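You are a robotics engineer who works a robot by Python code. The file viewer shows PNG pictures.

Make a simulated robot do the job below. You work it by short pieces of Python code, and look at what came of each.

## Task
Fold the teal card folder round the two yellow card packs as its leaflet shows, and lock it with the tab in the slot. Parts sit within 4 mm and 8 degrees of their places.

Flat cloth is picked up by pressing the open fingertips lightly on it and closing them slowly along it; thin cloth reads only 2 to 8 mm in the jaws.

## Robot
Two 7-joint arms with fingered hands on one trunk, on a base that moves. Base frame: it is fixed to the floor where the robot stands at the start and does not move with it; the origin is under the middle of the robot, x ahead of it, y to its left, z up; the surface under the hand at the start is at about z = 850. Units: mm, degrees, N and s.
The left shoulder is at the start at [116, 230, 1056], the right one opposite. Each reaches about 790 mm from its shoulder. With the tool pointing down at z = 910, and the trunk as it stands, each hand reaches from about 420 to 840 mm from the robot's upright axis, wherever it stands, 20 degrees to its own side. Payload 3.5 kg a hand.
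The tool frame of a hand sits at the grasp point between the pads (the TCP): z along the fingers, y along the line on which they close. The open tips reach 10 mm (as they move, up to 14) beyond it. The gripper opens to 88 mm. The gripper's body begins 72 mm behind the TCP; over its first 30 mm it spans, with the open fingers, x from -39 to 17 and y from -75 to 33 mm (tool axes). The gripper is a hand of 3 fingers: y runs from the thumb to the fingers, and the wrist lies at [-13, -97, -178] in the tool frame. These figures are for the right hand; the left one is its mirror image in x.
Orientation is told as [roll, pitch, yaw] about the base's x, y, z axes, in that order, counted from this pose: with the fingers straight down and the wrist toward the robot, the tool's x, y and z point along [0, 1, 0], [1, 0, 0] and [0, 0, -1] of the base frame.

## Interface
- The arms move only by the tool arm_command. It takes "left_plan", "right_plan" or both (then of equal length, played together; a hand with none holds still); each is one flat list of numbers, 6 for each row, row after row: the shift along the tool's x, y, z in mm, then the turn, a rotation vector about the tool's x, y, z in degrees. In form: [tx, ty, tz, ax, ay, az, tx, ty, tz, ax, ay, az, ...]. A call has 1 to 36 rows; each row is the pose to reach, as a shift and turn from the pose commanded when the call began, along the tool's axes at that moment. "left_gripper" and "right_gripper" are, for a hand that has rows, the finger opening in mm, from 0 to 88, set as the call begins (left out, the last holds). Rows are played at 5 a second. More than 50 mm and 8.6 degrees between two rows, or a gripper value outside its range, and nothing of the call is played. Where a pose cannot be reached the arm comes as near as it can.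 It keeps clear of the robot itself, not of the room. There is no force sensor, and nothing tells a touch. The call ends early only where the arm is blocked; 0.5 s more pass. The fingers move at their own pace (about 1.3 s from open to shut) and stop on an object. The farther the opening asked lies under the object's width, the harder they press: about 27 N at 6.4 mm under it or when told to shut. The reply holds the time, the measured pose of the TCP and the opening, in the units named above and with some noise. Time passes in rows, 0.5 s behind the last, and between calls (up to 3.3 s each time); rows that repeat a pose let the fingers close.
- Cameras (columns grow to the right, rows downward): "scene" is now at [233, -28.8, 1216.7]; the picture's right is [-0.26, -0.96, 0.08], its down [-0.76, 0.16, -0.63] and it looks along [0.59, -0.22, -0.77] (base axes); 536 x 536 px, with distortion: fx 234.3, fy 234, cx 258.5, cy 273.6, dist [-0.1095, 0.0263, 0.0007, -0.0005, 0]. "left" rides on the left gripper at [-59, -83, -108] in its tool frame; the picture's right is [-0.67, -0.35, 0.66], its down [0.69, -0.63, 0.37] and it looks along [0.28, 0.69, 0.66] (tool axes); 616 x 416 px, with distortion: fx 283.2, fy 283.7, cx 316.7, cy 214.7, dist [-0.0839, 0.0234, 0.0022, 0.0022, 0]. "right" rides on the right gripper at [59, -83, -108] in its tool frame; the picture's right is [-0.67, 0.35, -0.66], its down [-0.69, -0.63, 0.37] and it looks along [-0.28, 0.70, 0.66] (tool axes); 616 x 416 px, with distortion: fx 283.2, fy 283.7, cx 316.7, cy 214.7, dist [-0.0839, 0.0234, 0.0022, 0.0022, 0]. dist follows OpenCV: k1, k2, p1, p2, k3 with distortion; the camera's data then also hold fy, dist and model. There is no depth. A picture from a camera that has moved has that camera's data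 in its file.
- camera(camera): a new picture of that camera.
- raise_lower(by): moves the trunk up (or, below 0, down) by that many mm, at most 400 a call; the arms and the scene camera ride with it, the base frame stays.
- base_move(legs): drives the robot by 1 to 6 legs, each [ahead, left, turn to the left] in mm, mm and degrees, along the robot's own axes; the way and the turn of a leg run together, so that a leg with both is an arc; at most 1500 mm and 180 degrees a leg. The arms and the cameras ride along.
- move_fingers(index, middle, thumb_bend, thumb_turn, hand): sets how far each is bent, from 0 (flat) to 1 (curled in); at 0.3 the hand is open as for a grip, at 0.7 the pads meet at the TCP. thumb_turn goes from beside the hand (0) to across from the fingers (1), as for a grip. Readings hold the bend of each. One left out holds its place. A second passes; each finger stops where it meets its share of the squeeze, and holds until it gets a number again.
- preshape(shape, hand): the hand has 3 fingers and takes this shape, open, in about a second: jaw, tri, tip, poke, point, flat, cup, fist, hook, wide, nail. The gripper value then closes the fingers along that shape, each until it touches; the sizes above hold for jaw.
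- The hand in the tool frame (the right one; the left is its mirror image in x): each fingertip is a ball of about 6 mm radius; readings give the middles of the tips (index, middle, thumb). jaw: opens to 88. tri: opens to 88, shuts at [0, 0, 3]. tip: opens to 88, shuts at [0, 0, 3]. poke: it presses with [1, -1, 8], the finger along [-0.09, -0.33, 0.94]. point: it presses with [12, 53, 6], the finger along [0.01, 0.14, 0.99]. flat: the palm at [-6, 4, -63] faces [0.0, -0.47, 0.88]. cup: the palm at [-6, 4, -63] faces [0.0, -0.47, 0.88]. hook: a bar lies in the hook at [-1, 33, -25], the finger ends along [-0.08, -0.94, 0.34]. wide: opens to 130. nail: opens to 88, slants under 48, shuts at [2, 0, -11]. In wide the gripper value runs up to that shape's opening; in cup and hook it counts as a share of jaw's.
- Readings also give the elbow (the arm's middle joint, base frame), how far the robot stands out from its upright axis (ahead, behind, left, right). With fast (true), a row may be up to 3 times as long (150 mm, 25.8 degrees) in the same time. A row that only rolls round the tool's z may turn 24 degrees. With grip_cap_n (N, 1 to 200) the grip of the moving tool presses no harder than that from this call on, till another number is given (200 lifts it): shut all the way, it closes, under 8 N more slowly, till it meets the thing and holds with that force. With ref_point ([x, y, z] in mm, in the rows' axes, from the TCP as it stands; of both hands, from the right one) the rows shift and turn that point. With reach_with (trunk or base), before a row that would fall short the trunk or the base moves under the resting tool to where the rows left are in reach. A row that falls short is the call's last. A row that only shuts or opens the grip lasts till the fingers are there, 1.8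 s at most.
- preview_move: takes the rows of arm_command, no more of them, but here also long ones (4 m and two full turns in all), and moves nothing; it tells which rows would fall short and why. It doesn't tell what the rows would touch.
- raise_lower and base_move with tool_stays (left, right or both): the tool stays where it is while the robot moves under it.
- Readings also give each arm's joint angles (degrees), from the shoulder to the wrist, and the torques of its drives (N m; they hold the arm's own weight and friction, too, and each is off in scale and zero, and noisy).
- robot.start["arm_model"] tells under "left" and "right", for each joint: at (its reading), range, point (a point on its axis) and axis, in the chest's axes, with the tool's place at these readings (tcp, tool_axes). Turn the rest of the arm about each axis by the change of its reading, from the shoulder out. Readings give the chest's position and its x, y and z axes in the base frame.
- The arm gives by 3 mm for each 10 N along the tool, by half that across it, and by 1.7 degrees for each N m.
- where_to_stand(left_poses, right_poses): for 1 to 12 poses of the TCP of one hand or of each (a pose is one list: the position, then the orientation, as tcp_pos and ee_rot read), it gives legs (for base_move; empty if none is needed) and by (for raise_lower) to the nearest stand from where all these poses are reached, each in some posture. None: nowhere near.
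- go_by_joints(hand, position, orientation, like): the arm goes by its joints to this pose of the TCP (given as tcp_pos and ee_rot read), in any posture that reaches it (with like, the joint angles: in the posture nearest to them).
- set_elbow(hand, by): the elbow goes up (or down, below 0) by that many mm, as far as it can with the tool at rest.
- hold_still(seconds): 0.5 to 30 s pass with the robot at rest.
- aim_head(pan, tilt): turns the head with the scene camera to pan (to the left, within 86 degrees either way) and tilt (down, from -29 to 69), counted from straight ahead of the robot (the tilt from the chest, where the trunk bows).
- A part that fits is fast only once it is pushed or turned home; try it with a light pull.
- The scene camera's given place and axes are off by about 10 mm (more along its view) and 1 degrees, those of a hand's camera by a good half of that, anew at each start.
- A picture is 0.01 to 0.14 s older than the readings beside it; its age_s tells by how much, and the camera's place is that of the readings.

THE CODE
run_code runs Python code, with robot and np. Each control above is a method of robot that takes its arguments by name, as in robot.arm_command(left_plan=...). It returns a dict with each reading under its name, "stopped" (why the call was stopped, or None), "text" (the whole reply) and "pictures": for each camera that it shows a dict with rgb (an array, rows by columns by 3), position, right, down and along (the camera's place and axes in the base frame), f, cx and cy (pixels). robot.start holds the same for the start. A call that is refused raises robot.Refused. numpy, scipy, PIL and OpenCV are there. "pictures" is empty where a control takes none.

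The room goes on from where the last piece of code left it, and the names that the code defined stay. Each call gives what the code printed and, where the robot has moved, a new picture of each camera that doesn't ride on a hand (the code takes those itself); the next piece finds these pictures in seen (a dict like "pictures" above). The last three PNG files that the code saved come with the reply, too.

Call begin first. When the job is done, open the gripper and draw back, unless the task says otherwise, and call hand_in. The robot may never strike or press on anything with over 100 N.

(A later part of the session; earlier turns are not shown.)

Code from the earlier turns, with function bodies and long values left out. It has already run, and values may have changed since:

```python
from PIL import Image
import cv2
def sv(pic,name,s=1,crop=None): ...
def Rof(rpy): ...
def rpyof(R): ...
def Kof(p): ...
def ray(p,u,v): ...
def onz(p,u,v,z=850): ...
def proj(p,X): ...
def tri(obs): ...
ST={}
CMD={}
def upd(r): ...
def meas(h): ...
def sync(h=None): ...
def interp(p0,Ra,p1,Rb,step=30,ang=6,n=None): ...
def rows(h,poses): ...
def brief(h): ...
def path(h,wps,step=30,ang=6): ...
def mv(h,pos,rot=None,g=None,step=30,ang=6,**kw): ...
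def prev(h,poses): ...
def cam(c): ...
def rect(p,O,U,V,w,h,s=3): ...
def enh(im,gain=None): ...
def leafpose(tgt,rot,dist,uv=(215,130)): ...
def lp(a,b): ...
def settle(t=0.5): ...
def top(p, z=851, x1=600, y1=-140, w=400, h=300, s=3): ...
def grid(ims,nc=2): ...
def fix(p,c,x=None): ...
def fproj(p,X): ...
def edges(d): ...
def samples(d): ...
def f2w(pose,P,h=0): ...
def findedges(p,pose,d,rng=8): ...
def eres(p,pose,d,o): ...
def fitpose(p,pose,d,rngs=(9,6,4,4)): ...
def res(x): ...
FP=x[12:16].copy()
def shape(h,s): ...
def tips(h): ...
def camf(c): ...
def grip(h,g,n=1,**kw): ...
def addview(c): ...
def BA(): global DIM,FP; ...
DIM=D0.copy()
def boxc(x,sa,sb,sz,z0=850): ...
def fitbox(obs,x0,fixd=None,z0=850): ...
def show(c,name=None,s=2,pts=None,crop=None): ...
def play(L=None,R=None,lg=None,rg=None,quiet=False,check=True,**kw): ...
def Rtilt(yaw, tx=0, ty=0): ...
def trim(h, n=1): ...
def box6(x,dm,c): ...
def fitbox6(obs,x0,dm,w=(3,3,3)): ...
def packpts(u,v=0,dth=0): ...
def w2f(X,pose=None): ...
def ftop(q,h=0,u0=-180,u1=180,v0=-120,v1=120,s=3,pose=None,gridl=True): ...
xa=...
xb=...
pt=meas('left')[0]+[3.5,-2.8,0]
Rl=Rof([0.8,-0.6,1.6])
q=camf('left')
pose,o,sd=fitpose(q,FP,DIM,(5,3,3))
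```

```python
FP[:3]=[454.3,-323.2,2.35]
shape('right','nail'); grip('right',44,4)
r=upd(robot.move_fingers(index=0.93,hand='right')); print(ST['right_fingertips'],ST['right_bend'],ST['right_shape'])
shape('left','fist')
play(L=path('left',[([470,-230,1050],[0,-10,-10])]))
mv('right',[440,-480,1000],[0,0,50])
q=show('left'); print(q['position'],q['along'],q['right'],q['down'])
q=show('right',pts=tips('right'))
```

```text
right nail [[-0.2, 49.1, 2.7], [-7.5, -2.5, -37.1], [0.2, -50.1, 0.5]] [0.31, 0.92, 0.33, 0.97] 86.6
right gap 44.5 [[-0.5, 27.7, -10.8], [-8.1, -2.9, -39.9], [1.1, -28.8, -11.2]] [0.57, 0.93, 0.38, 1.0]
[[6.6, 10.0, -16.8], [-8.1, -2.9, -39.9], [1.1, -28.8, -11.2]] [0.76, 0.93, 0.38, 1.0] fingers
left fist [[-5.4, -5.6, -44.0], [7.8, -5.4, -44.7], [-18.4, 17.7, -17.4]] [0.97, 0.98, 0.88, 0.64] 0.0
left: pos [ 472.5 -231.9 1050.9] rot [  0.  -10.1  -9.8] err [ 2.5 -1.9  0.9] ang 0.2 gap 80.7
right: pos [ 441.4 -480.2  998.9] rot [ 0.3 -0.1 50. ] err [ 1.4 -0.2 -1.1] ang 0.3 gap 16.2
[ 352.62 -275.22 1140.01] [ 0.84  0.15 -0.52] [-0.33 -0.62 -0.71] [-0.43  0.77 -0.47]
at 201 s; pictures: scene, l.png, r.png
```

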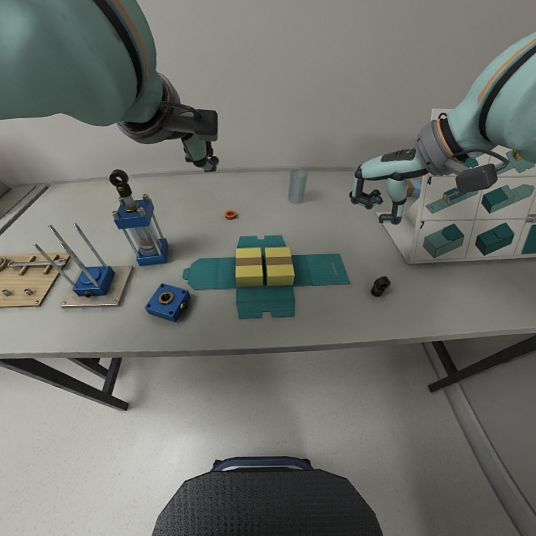

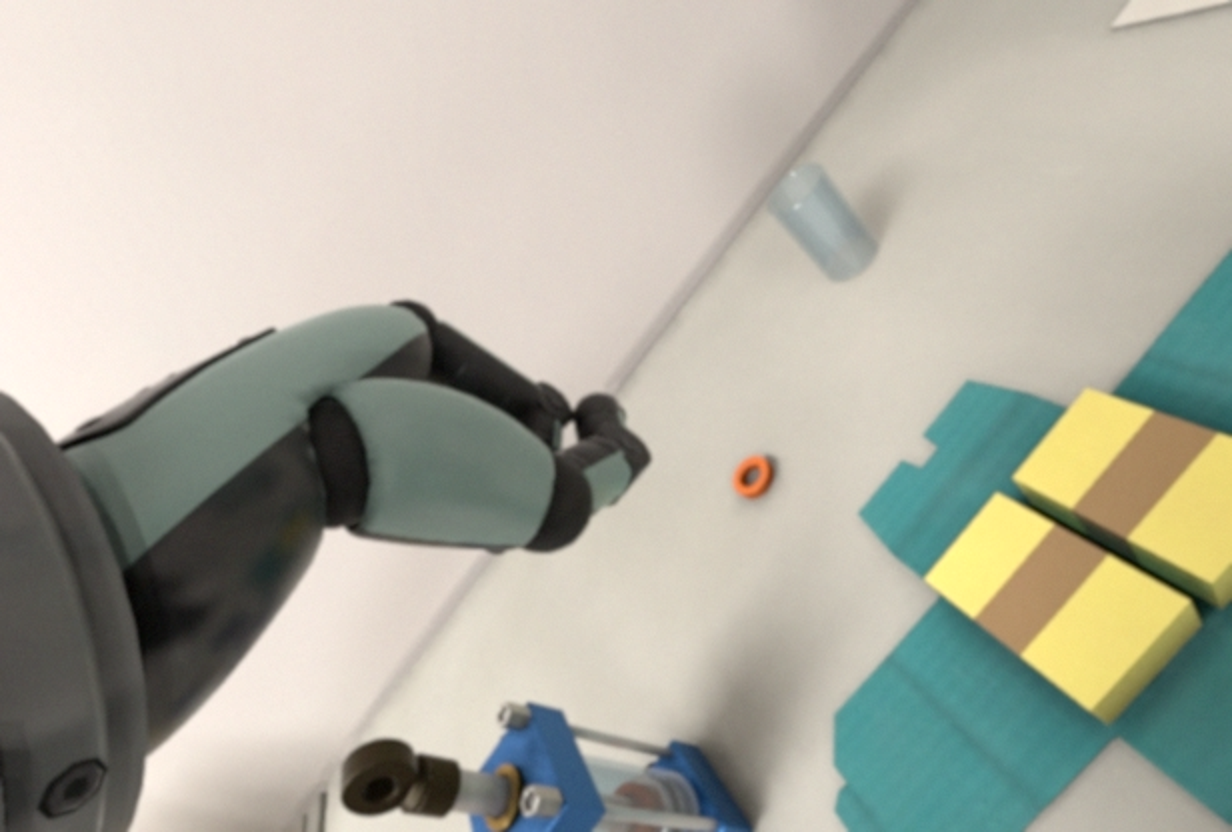

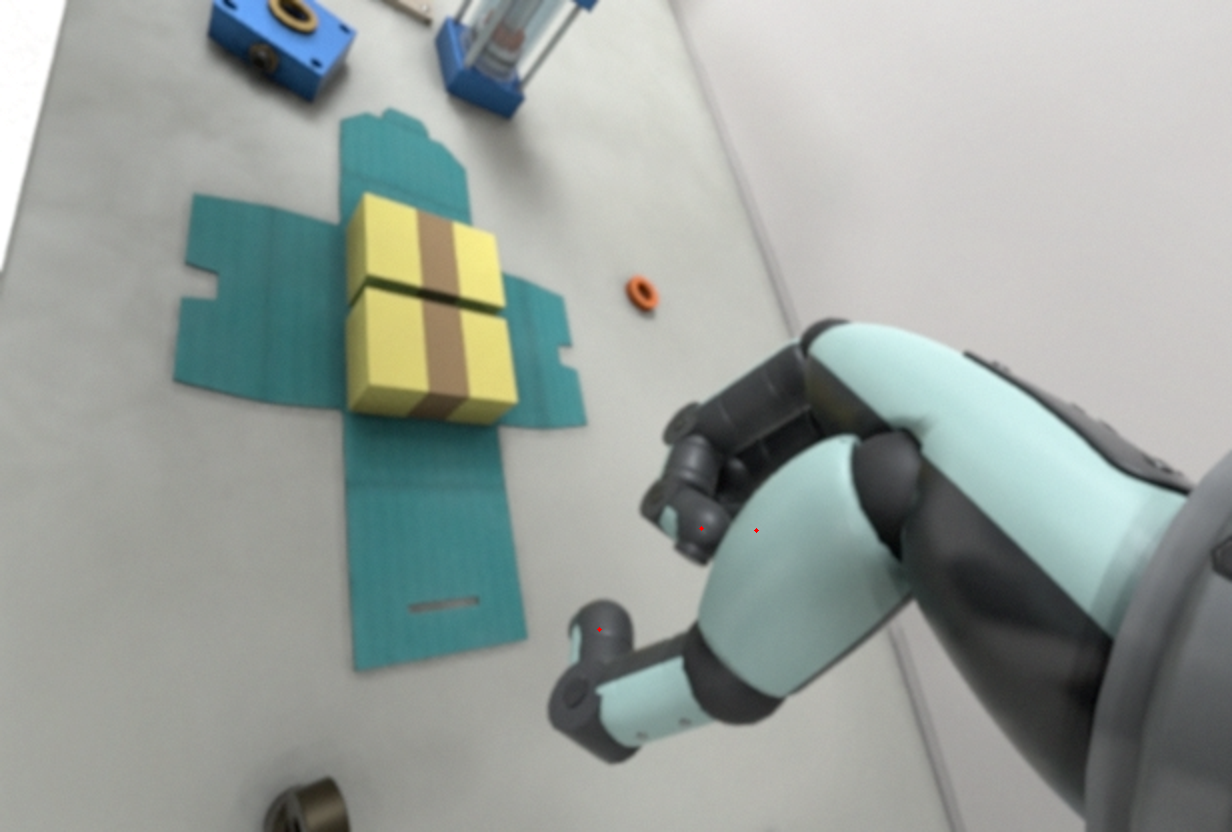

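```python
def tip_pose(h,i,X,R):
    return np.array(X,float)-R@np.array(TIP[h][i])
TIP={'right':np.array(ST['right_fingertips']),'left':np.array(ST['left_fingertips'])}
def tq(h): return np.array(ST[h+'_joint torques'][:4])
mv('left',[400,-120,1100],[0,0,-20])
Rn=Rof([0,0,FP[2]])
X=f2w(FP,[[28,-122]])[0]
mv('right',tip_pose('right',2,[X[0],X[1],930],Rn),Rn); 
mv('right',tip_pose('right',2,[X[0],X[1],872],Rn),Rn,step=15); settle(); trim('right')
for z in np.arange(864,852,-1.5):
    mv('right',tip_pose('right',2,[X[0],X[1],z],Rn),Rn,quiet=True)
    t=tips('right')[2];print(z,t,ST['right_fingertips'][2],tq('right'))
    if t[2]-z>2.5: break
q=show('right',pts=tips('right'))
```

```text
left: pos [ 401.7 -121.5 1100. ] rot [  0.   -0.1 -20.1] err [ 1.7 -1.5  0. ] ang 0.1 gap 80.7
right: pos [ 364.1 -354.5  918.3] rot [0.  0.1 2.3] err [ 1.84  1.2  -1.3 ] ang 0.1 gap 16.2
right: pos [ 364.6 -355.9  861.9] rot [0.2 0.1 2.3] err [ 2.34 -0.2   0.3 ] ang 0.2 gap 16.2
trim right: pos [ 360.5 -355.9  860.5] rot [0.2 0.1 2.3] err [-1.76 -0.2  -1.1 ] ang 0.2 gap 16.2
864.0 [ 331.23 -357.19  863.1 ] [0.7, -28.7, -10.4] [11.65  3.94  5.17 -0.47]
862.5 [ 332.73 -357.39  862.  ] [0.7, -28.7, -10.4] [12.09  3.08  5.41 -0.5 ]
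861.0 [ 331.41 -357.89  860.45] [0.7, -28.7, -10.4] [11.55  4.    5.6  -0.36]
859.5 [ 332.53 -357.79  860.4 ] [0.7, -28.7, -10.4] [11.55  4.02  5.43 -0.24]
858.0 [ 332.63 -357.29  859.9 ] [0.7, -28.7, -10.4] [11.76  3.09  5.26 -0.85]
856.5 [ 333.13 -357.09  856.2 ] [0.7, -28.7, -10.4] [12.42  3.95  5.64 -0.37]
855.0 [ 332.93 -357.8   857.45] [0.3, -28.9, -12.1] [10.6   2.97  4.44 -0.78]
853.5 [ 333.06 -357.89  857.4 ] [0.2, -28.6, -11.5] [ 9.86  2.52  3.63 -0.7 ]
at 212 s; pictures: scene, r.png
```

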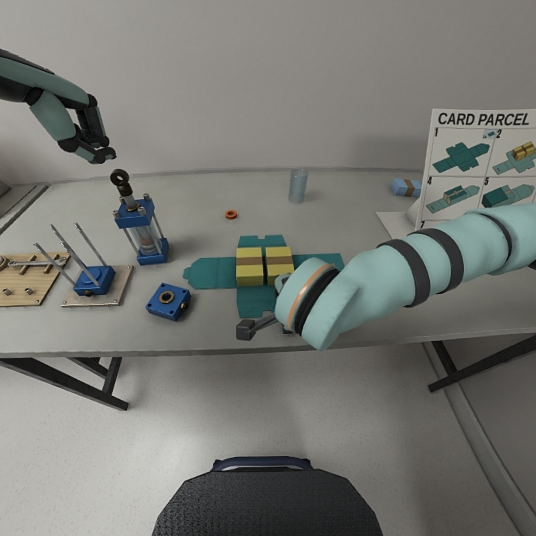

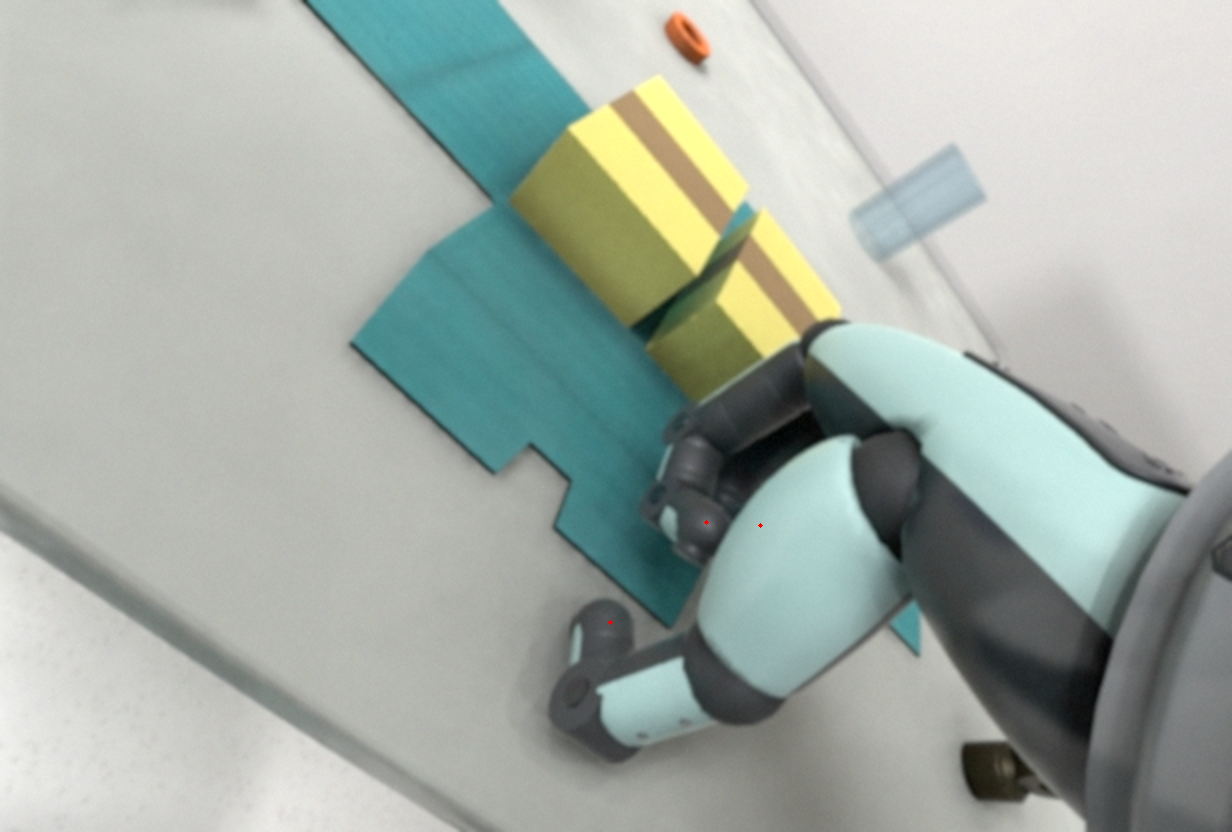

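```python
def crop(q,box,s=3,pts=None):
    im=Image.fromarray(enh(q['rgb'])).crop(box);im=np.array(im.resize((int(im.width*s),int(im.height*s)),Image.BICUBIC))
    if pts is not None:
        for t in fproj(q,np.array(pts)): cv2.circle(im,(int((t[0]+.5-box[0])*s),int((t[1]+.5-box[1])*s)),2,(255,0,0),-1)
    return im
ims=[]
ref=f2w(FP,[[-49.7,-109],[49.7,-109],[-8,-109],[8,-109],[-55.5,-42],[-55.5,-75]])
for v in [-118,-114,-110,-106]:
    X=f2w(FP,[[28,v]])[0]
    mv('right',tip_pose('right',2,[X[0],X[1],855],Rn),Rn,quiet=True,step=2)
    t=tips('right')[2];print(v,w2f(t),ST['right_fingertips'][2],tq('right'))
    ims.append(crop(camf('right'),(140,60,400,380),2.5,ref))
Image.fromarray(grid(ims)).save('g.png')
```

```text
-118 [[  28.32 -120.78    6.94]] [0.2, -28.7, -12.8] [10.79  3.17  4.42 -0.87]
-114 [[  30.5  -116.65    6.34]] [-0.3, -29.2, -11.2] [11.48  3.81  4.21 -0.81]
-110 [[  28.08 -114.25    6.94]] [-0.1, -29.3, -12.0] [ 9.91  3.75  3.72 -1.57]
-106 [[  27.57 -110.17    7.19]] [0.3, -29.3, -11.3] [10.77  3.89  4.6  -1.24]
at 215 s; pictures: scene, g.png
```

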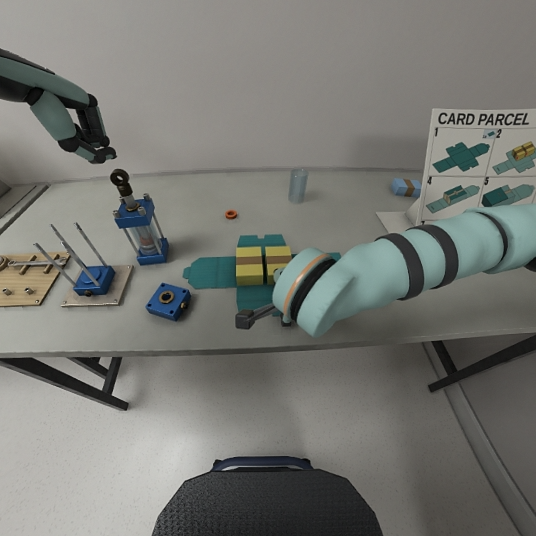

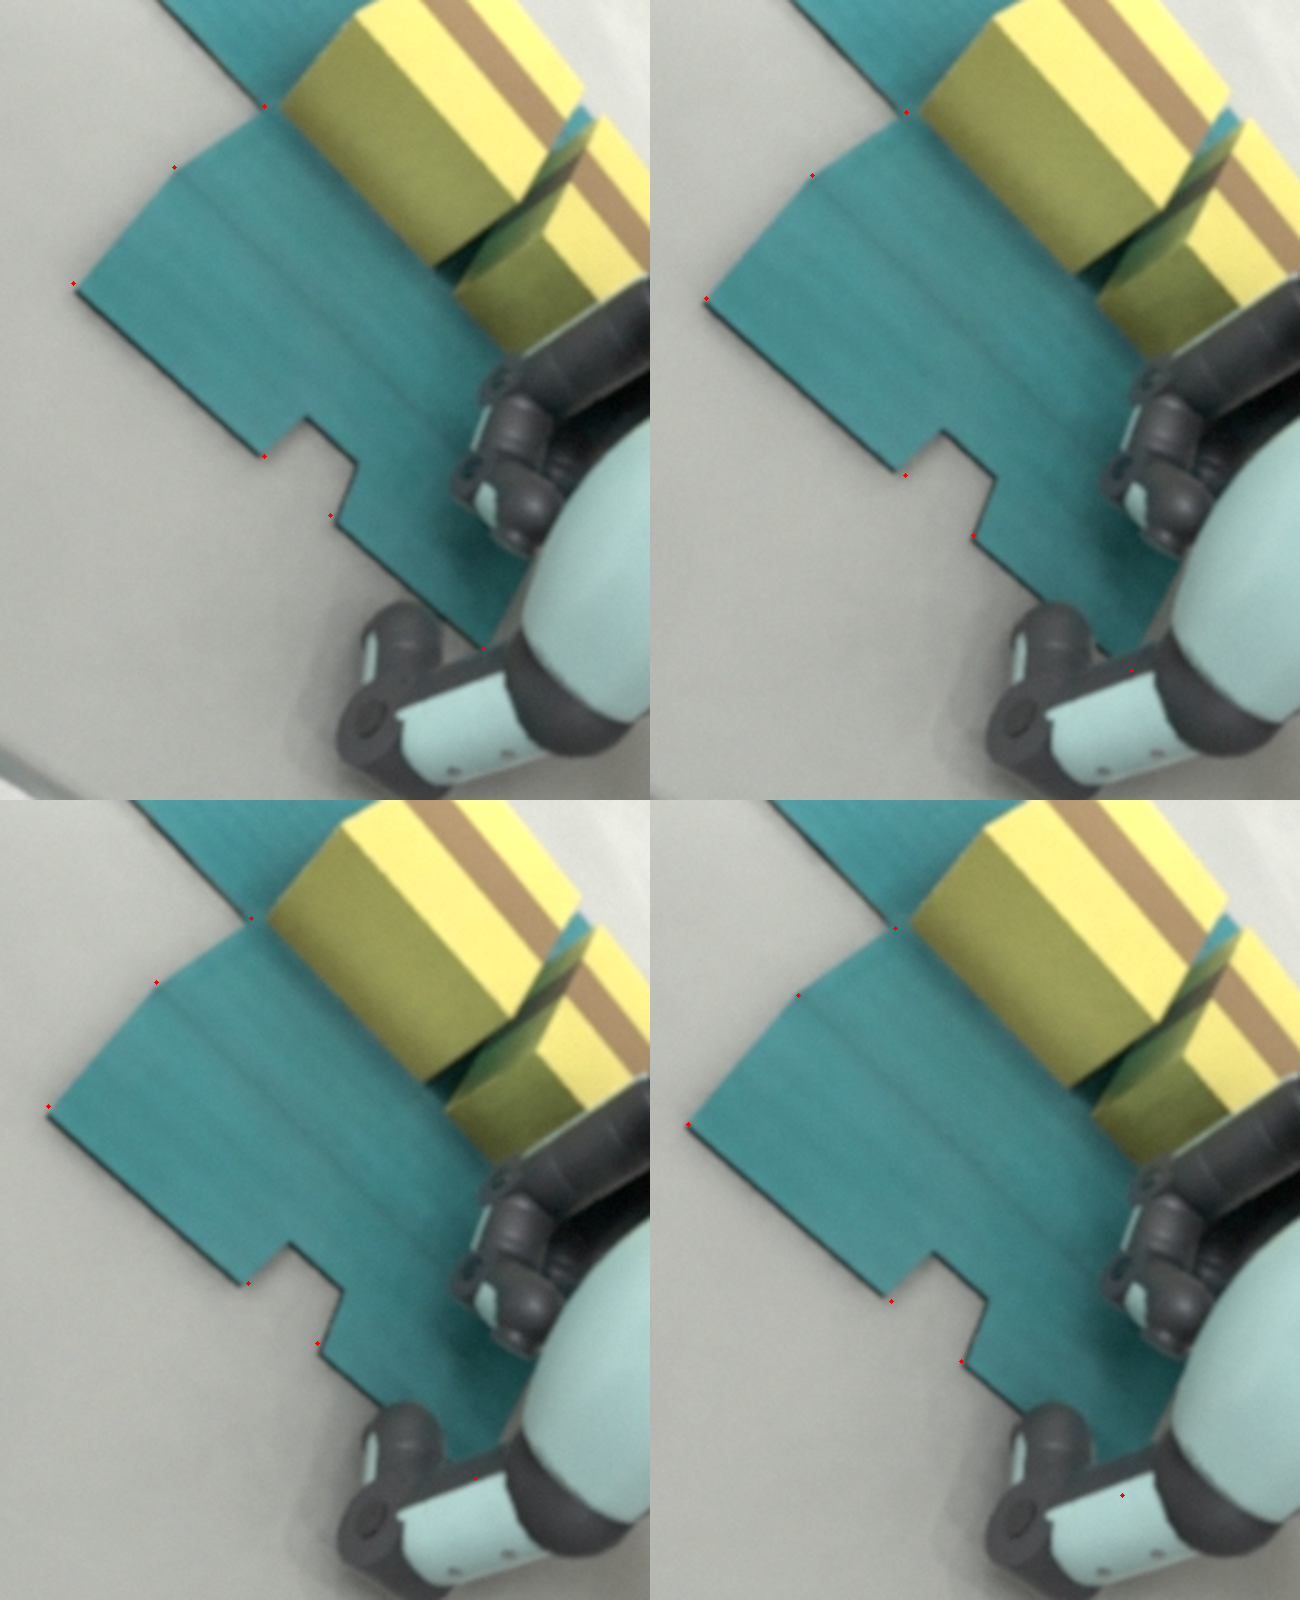

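```python
ims=[]
for v in [-103,-100,-97,-94]:
    X=f2w(FP,[[28,v]])[0]
    mv('right',tip_pose('right',2,[X[0],X[1],855],Rn),Rn,quiet=True,step=2)
    t=tips('right')[2];print(v,w2f(t),ST['right_fingertips'][2],tq('right'))
    ims.append(crop(camf('right'),(140,60,400,380),2.5,ref))
Image.fromarray(grid(ims)).save('g.png')
```

```text
-103 [[  28.82 -106.6     5.84]] [0.3, -29.3, -11.3] [10.91  3.4   4.73 -1.09]
-100 [[  27.99 -104.76    6.44]] [0.3, -29.3, -11.3] [10.97  3.6   4.68 -1.14]
-97 [[  29.02 -101.6     5.84]] [0.3, -29.3, -11.3] [10.92  4.2   4.83 -1.09]
-94 [[ 28.83 -96.59   6.04]] [0.3, -29.3, -11.3] [10.99  4.35  4.73 -1.21]
at 218 s; pictures: scene, g.png
```

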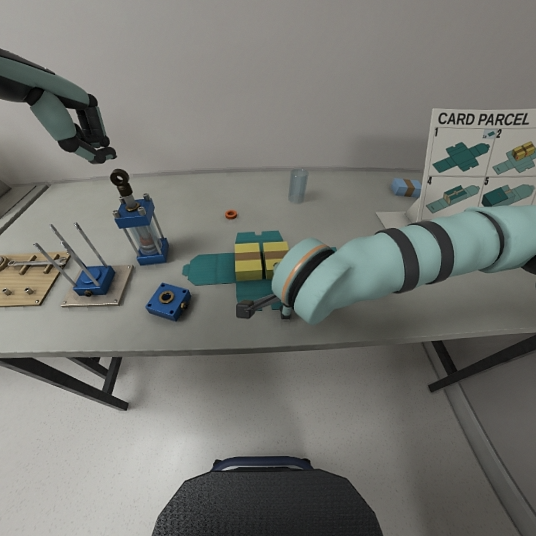

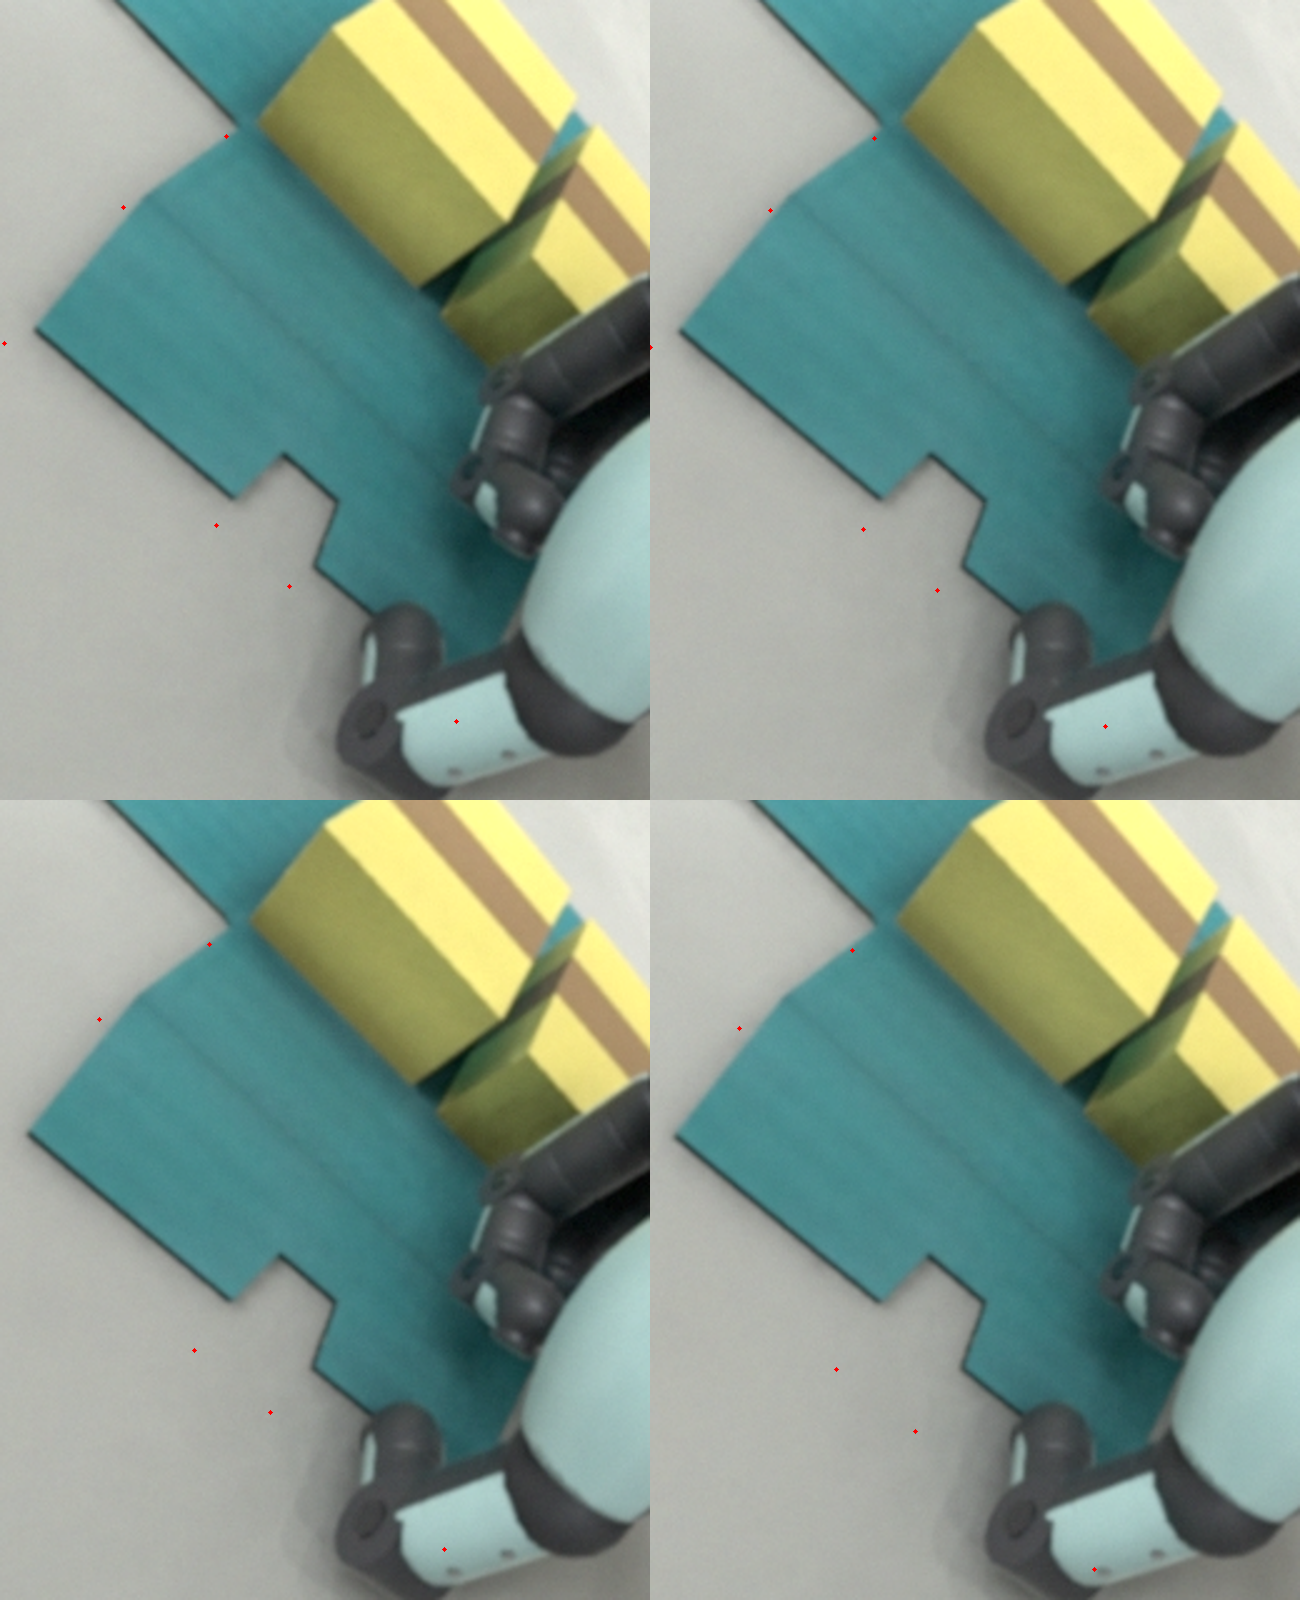

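```python
ims=[]
FP0=FP.copy()
for v,z in [(-92,858.5),(-90,861),(-88,864),(-86,868)]:
    X=f2w(FP,[[28,v]])[0]
    mv('right',tip_pose('right',2,[X[0],X[1],z],Rn),Rn,quiet=True,step=1.5)
    t=tips('right')[2];print(v,w2f(t),ST['right_fingertips'][2],tq('right'))
    ims.append(crop(camf('right'),(140,60,400,380),2.5,ref))
Image.fromarray(grid(ims)).save('g.png')
```

```text
-92 [[ 27.59 -93.88   8.74]] [0.3, -29.3, -11.3] [13.03  4.17  6.09 -0.61]
-90 [[ 28.06 -92.08  10.19]] [0.3, -29.3, -11.3] [12.72  4.14  6.15 -0.86]
-88 [[ 29.42 -90.75  14.34]] [0.3, -29.3, -11.3] [12.09  3.5   5.5  -0.76]
-86 [[ 28.79 -86.5   18.39]] [0.3, -29.3, -11.3] [13.01  3.22  5.74 -0.95]
at 222 s; pictures: scene, g.png
```

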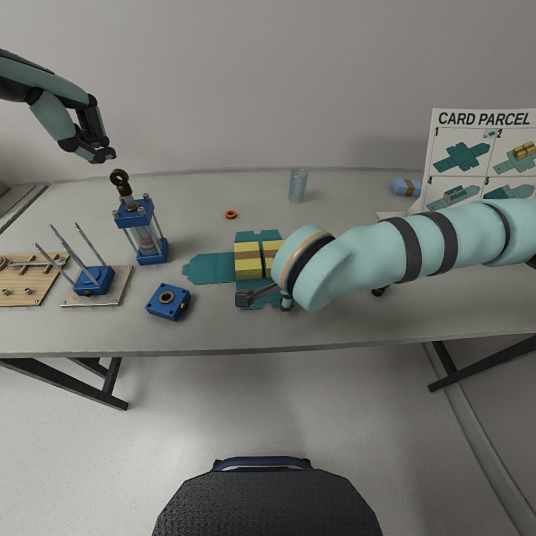

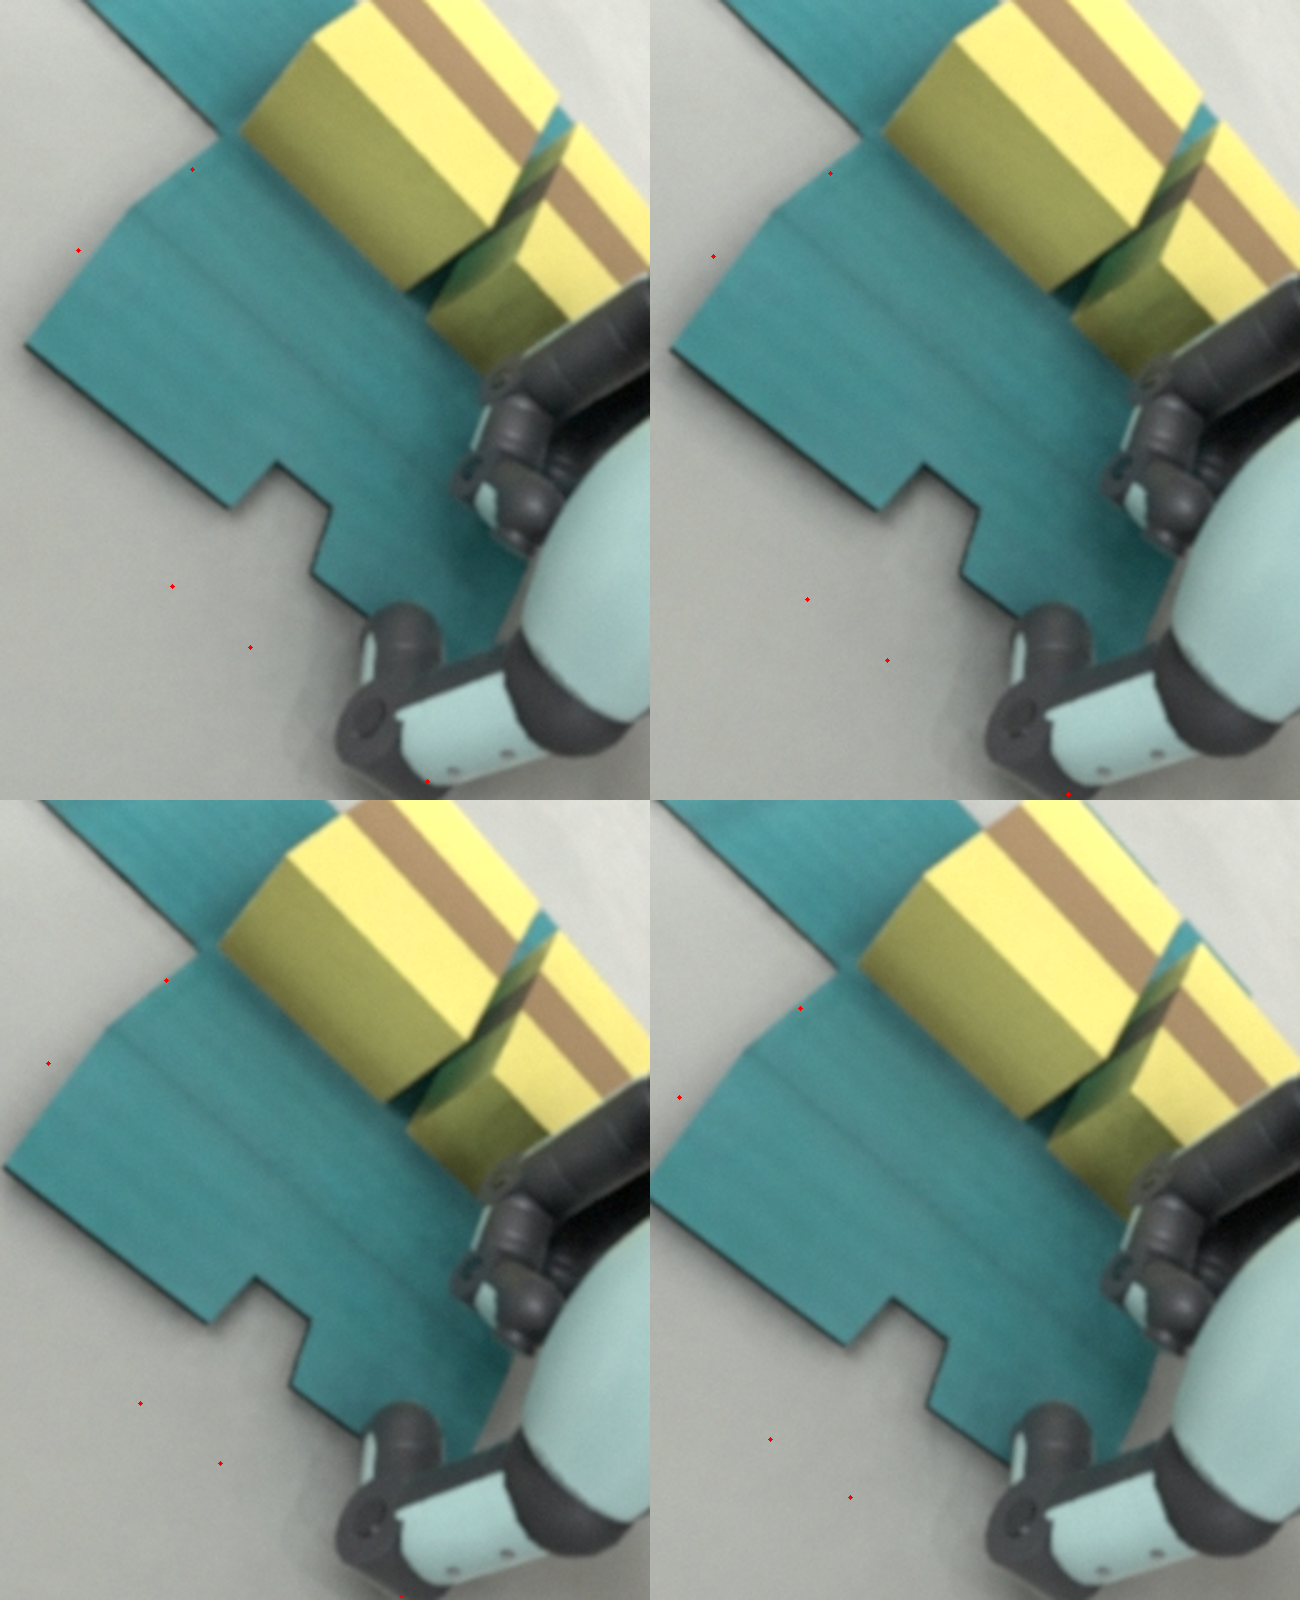

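```python
p,R=CMD['right']
mv('right',p+[-10,0,40]); mv('right',[480,-400,980],[0,22,5]); settle()
q=camf('right'); pose,o,sd=fitpose(q,FP+[18,3,3,0],DIM,(12,9,6,4,3,3));print(pose,len(o),sd)
Image.fromarray(grid([ftop(q,0,-180,180,-120,120,3,pose),ftop(q,30,-180,180,-120,120,3,pose)],1)).save('g.png')
```

```text
right: pos [ 386.3 -354.3  896.8] rot [0.2 0.1 2.3] err [-1.92 -0.07 -0.8 ] ang 0.2 gap 16.2
right: pos [ 477.8 -401.1  978.7] rot [ 0.  22.5  5.1] err [-2.2 -1.1 -1.3] ang 0.5 gap 16.2
[ 470.94 -319.35    5.15  850.91] 144 0.3825230622940053
at 225 s; pictures: scene, g.png
```

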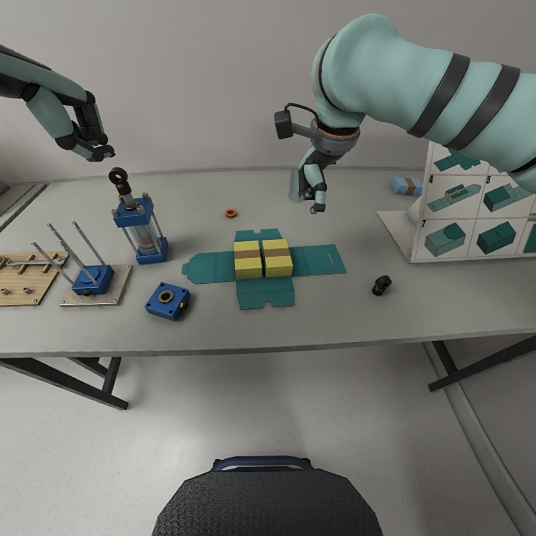

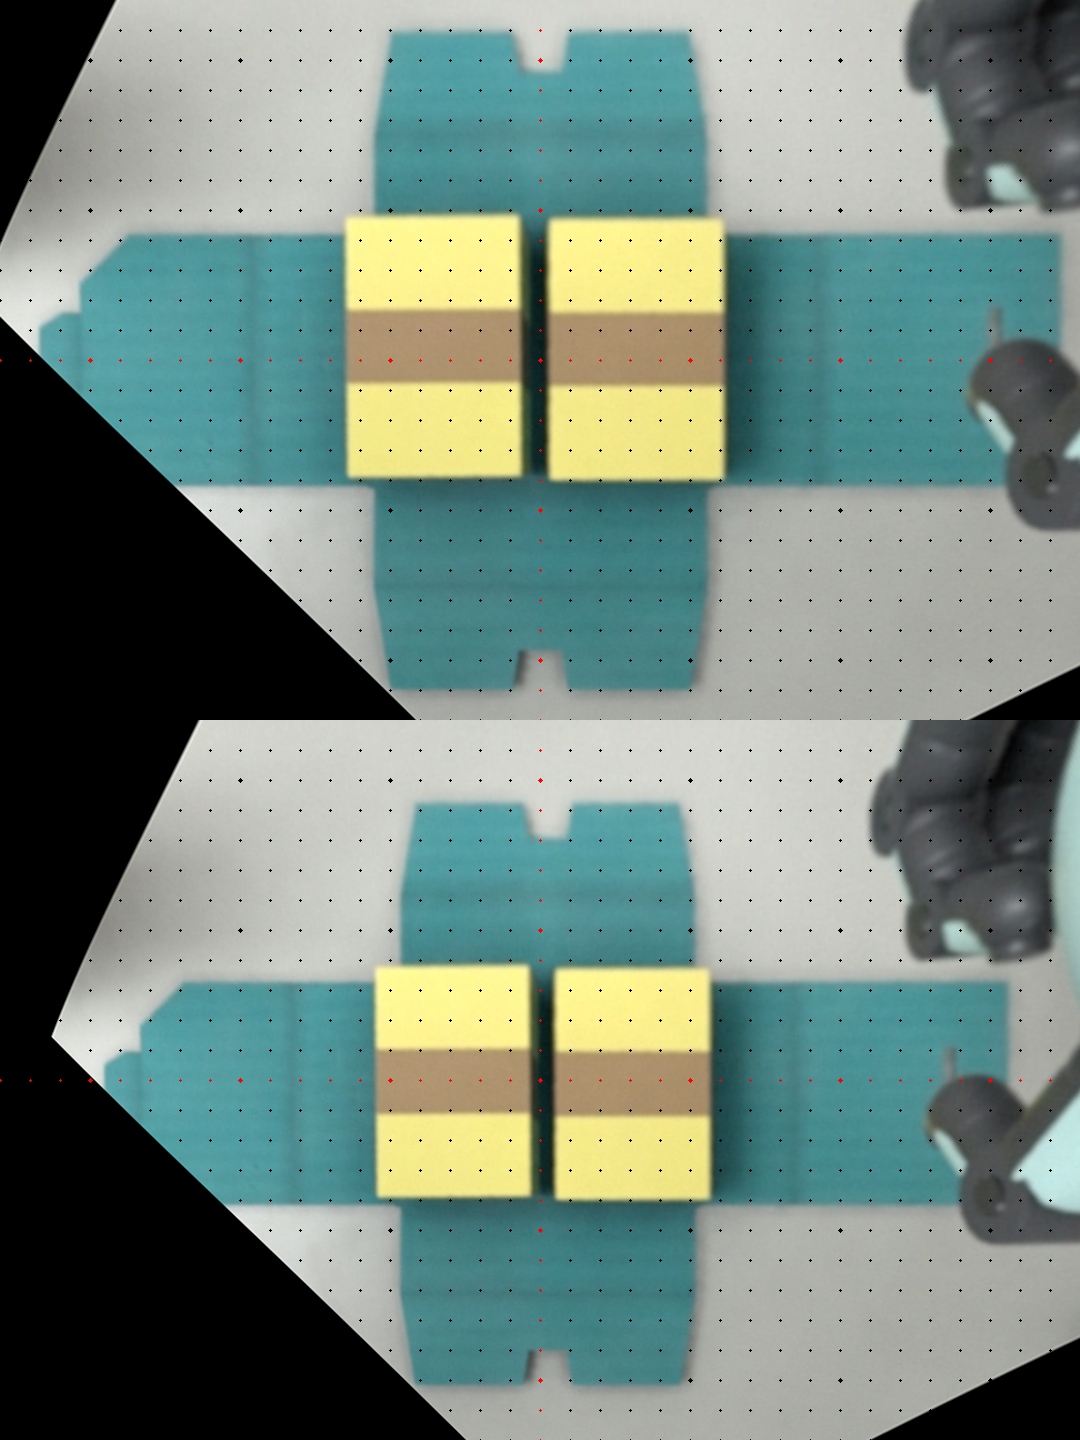

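```python
FP[:3]=pose[:3]; qtop=q
Rn=Rof([0,0,FP[2]])
X=f2w(FP,[[22,-135]])[0]
mv('right',tip_pose('right',2,[X[0],X[1],930],Rn),Rn,quiet=True); 
mv('right',tip_pose('right',2,[X[0],X[1],866],Rn),Rn,step=15); settle(); trim('right')
ref=f2w(FP,[[-49.7,-109],[49.7,-109],[-8.5,-109],[8.5,-109],[-55.5,-42],[-55.5,-75]])
q=show('right',pts=ref,crop=(120,40,420,340),s=4)
```

```text
right: pos [ 364.8 -352.6  855.5] rot [0.  0.2 5.4] err [-2.31 -1.1  -0.1 ] ang 0.3 gap 16.2
trim right: pos [ 368.  -350.2  853.5] rot [0.  0.2 5.4] err [ 0.89  1.3  -2.1 ] ang 0.3 gap 16.2
at 229 s; pictures: scene, r.png
```

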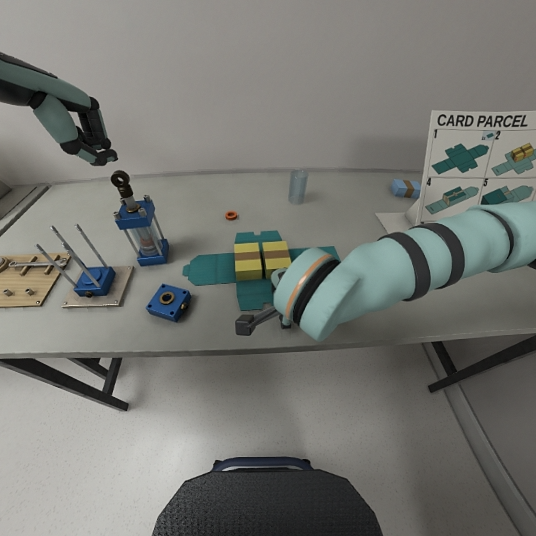

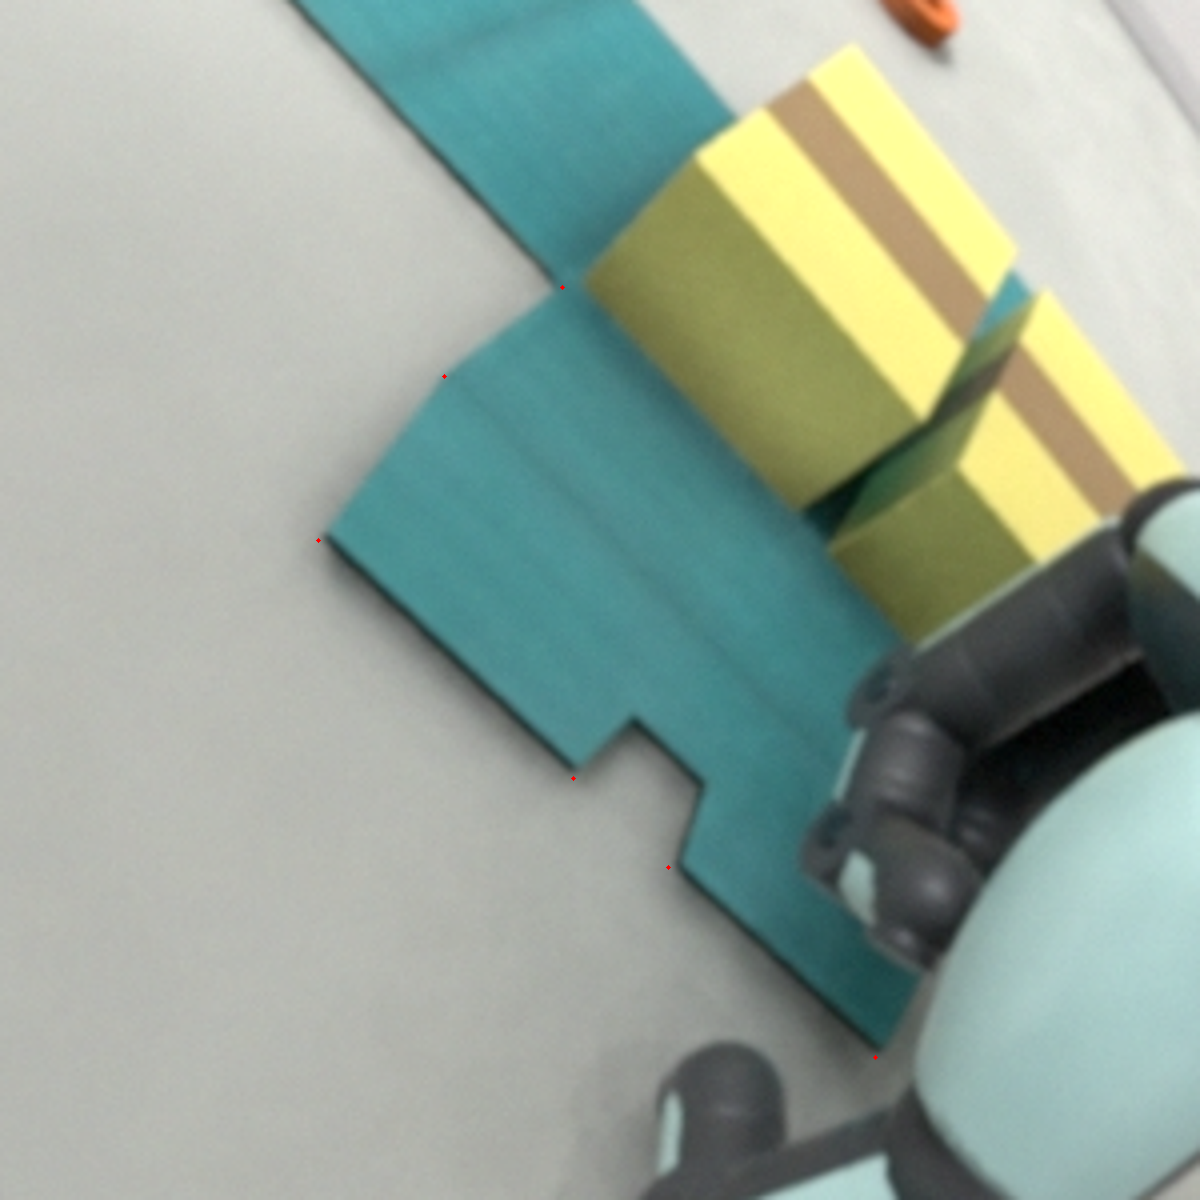

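```python
def tp(h,i,u,v,z,R): 
    X=f2w(FP,[[u,v]])[0]; return (tip_pose(h,i,[X[0],X[1],z],R),R)
def go(h,wps,step=2,ang=4,**kw):
    P=path(h,wps,step,ang); return play(L=P,**kw) if h=='left' else play(R=P,**kw)
go('right',[tp('right',2,18,-125,858,Rn)],step=4,quiet=True); print(w2f(tips('right')[2]))
ims=[]
for v,z in [(-113,857.5),(-111,861),(-109,865),(-107,869)]:
    go('right',[tp('right',2,18,v,z,Rn)],step=1.5,quiet=True)
    t=tips('right')[2];print(v,w2f(t),ST['right_fingertips'][2],tq('right'))
    ims.append(crop(camf('right'),(140,60,400,380),2.5,ref))
Image.fromarray(grid(ims)).save('g.png')
```

```text
[[  18.31 -123.34    5.69]]
-113 [[  17.17 -113.7     6.79]] [0.3, -29.3, -11.3] [12.39  4.23  6.01 -0.82]
-111 [[  18.79 -110.13   10.39]] [0.3, -29.3, -11.3] [12.92  3.99  5.92 -0.73]
-109 [[  17.78 -108.04   15.29]] [0.3, -29.3, -11.3] [12.58  4.03  5.94 -0.81]
-107 [[  19.55 -106.79   18.19]] [0.3, -29.3, -11.3] [12.25  4.11  5.84 -0.8 ]
at 235 s; pictures: scene, g.png
```

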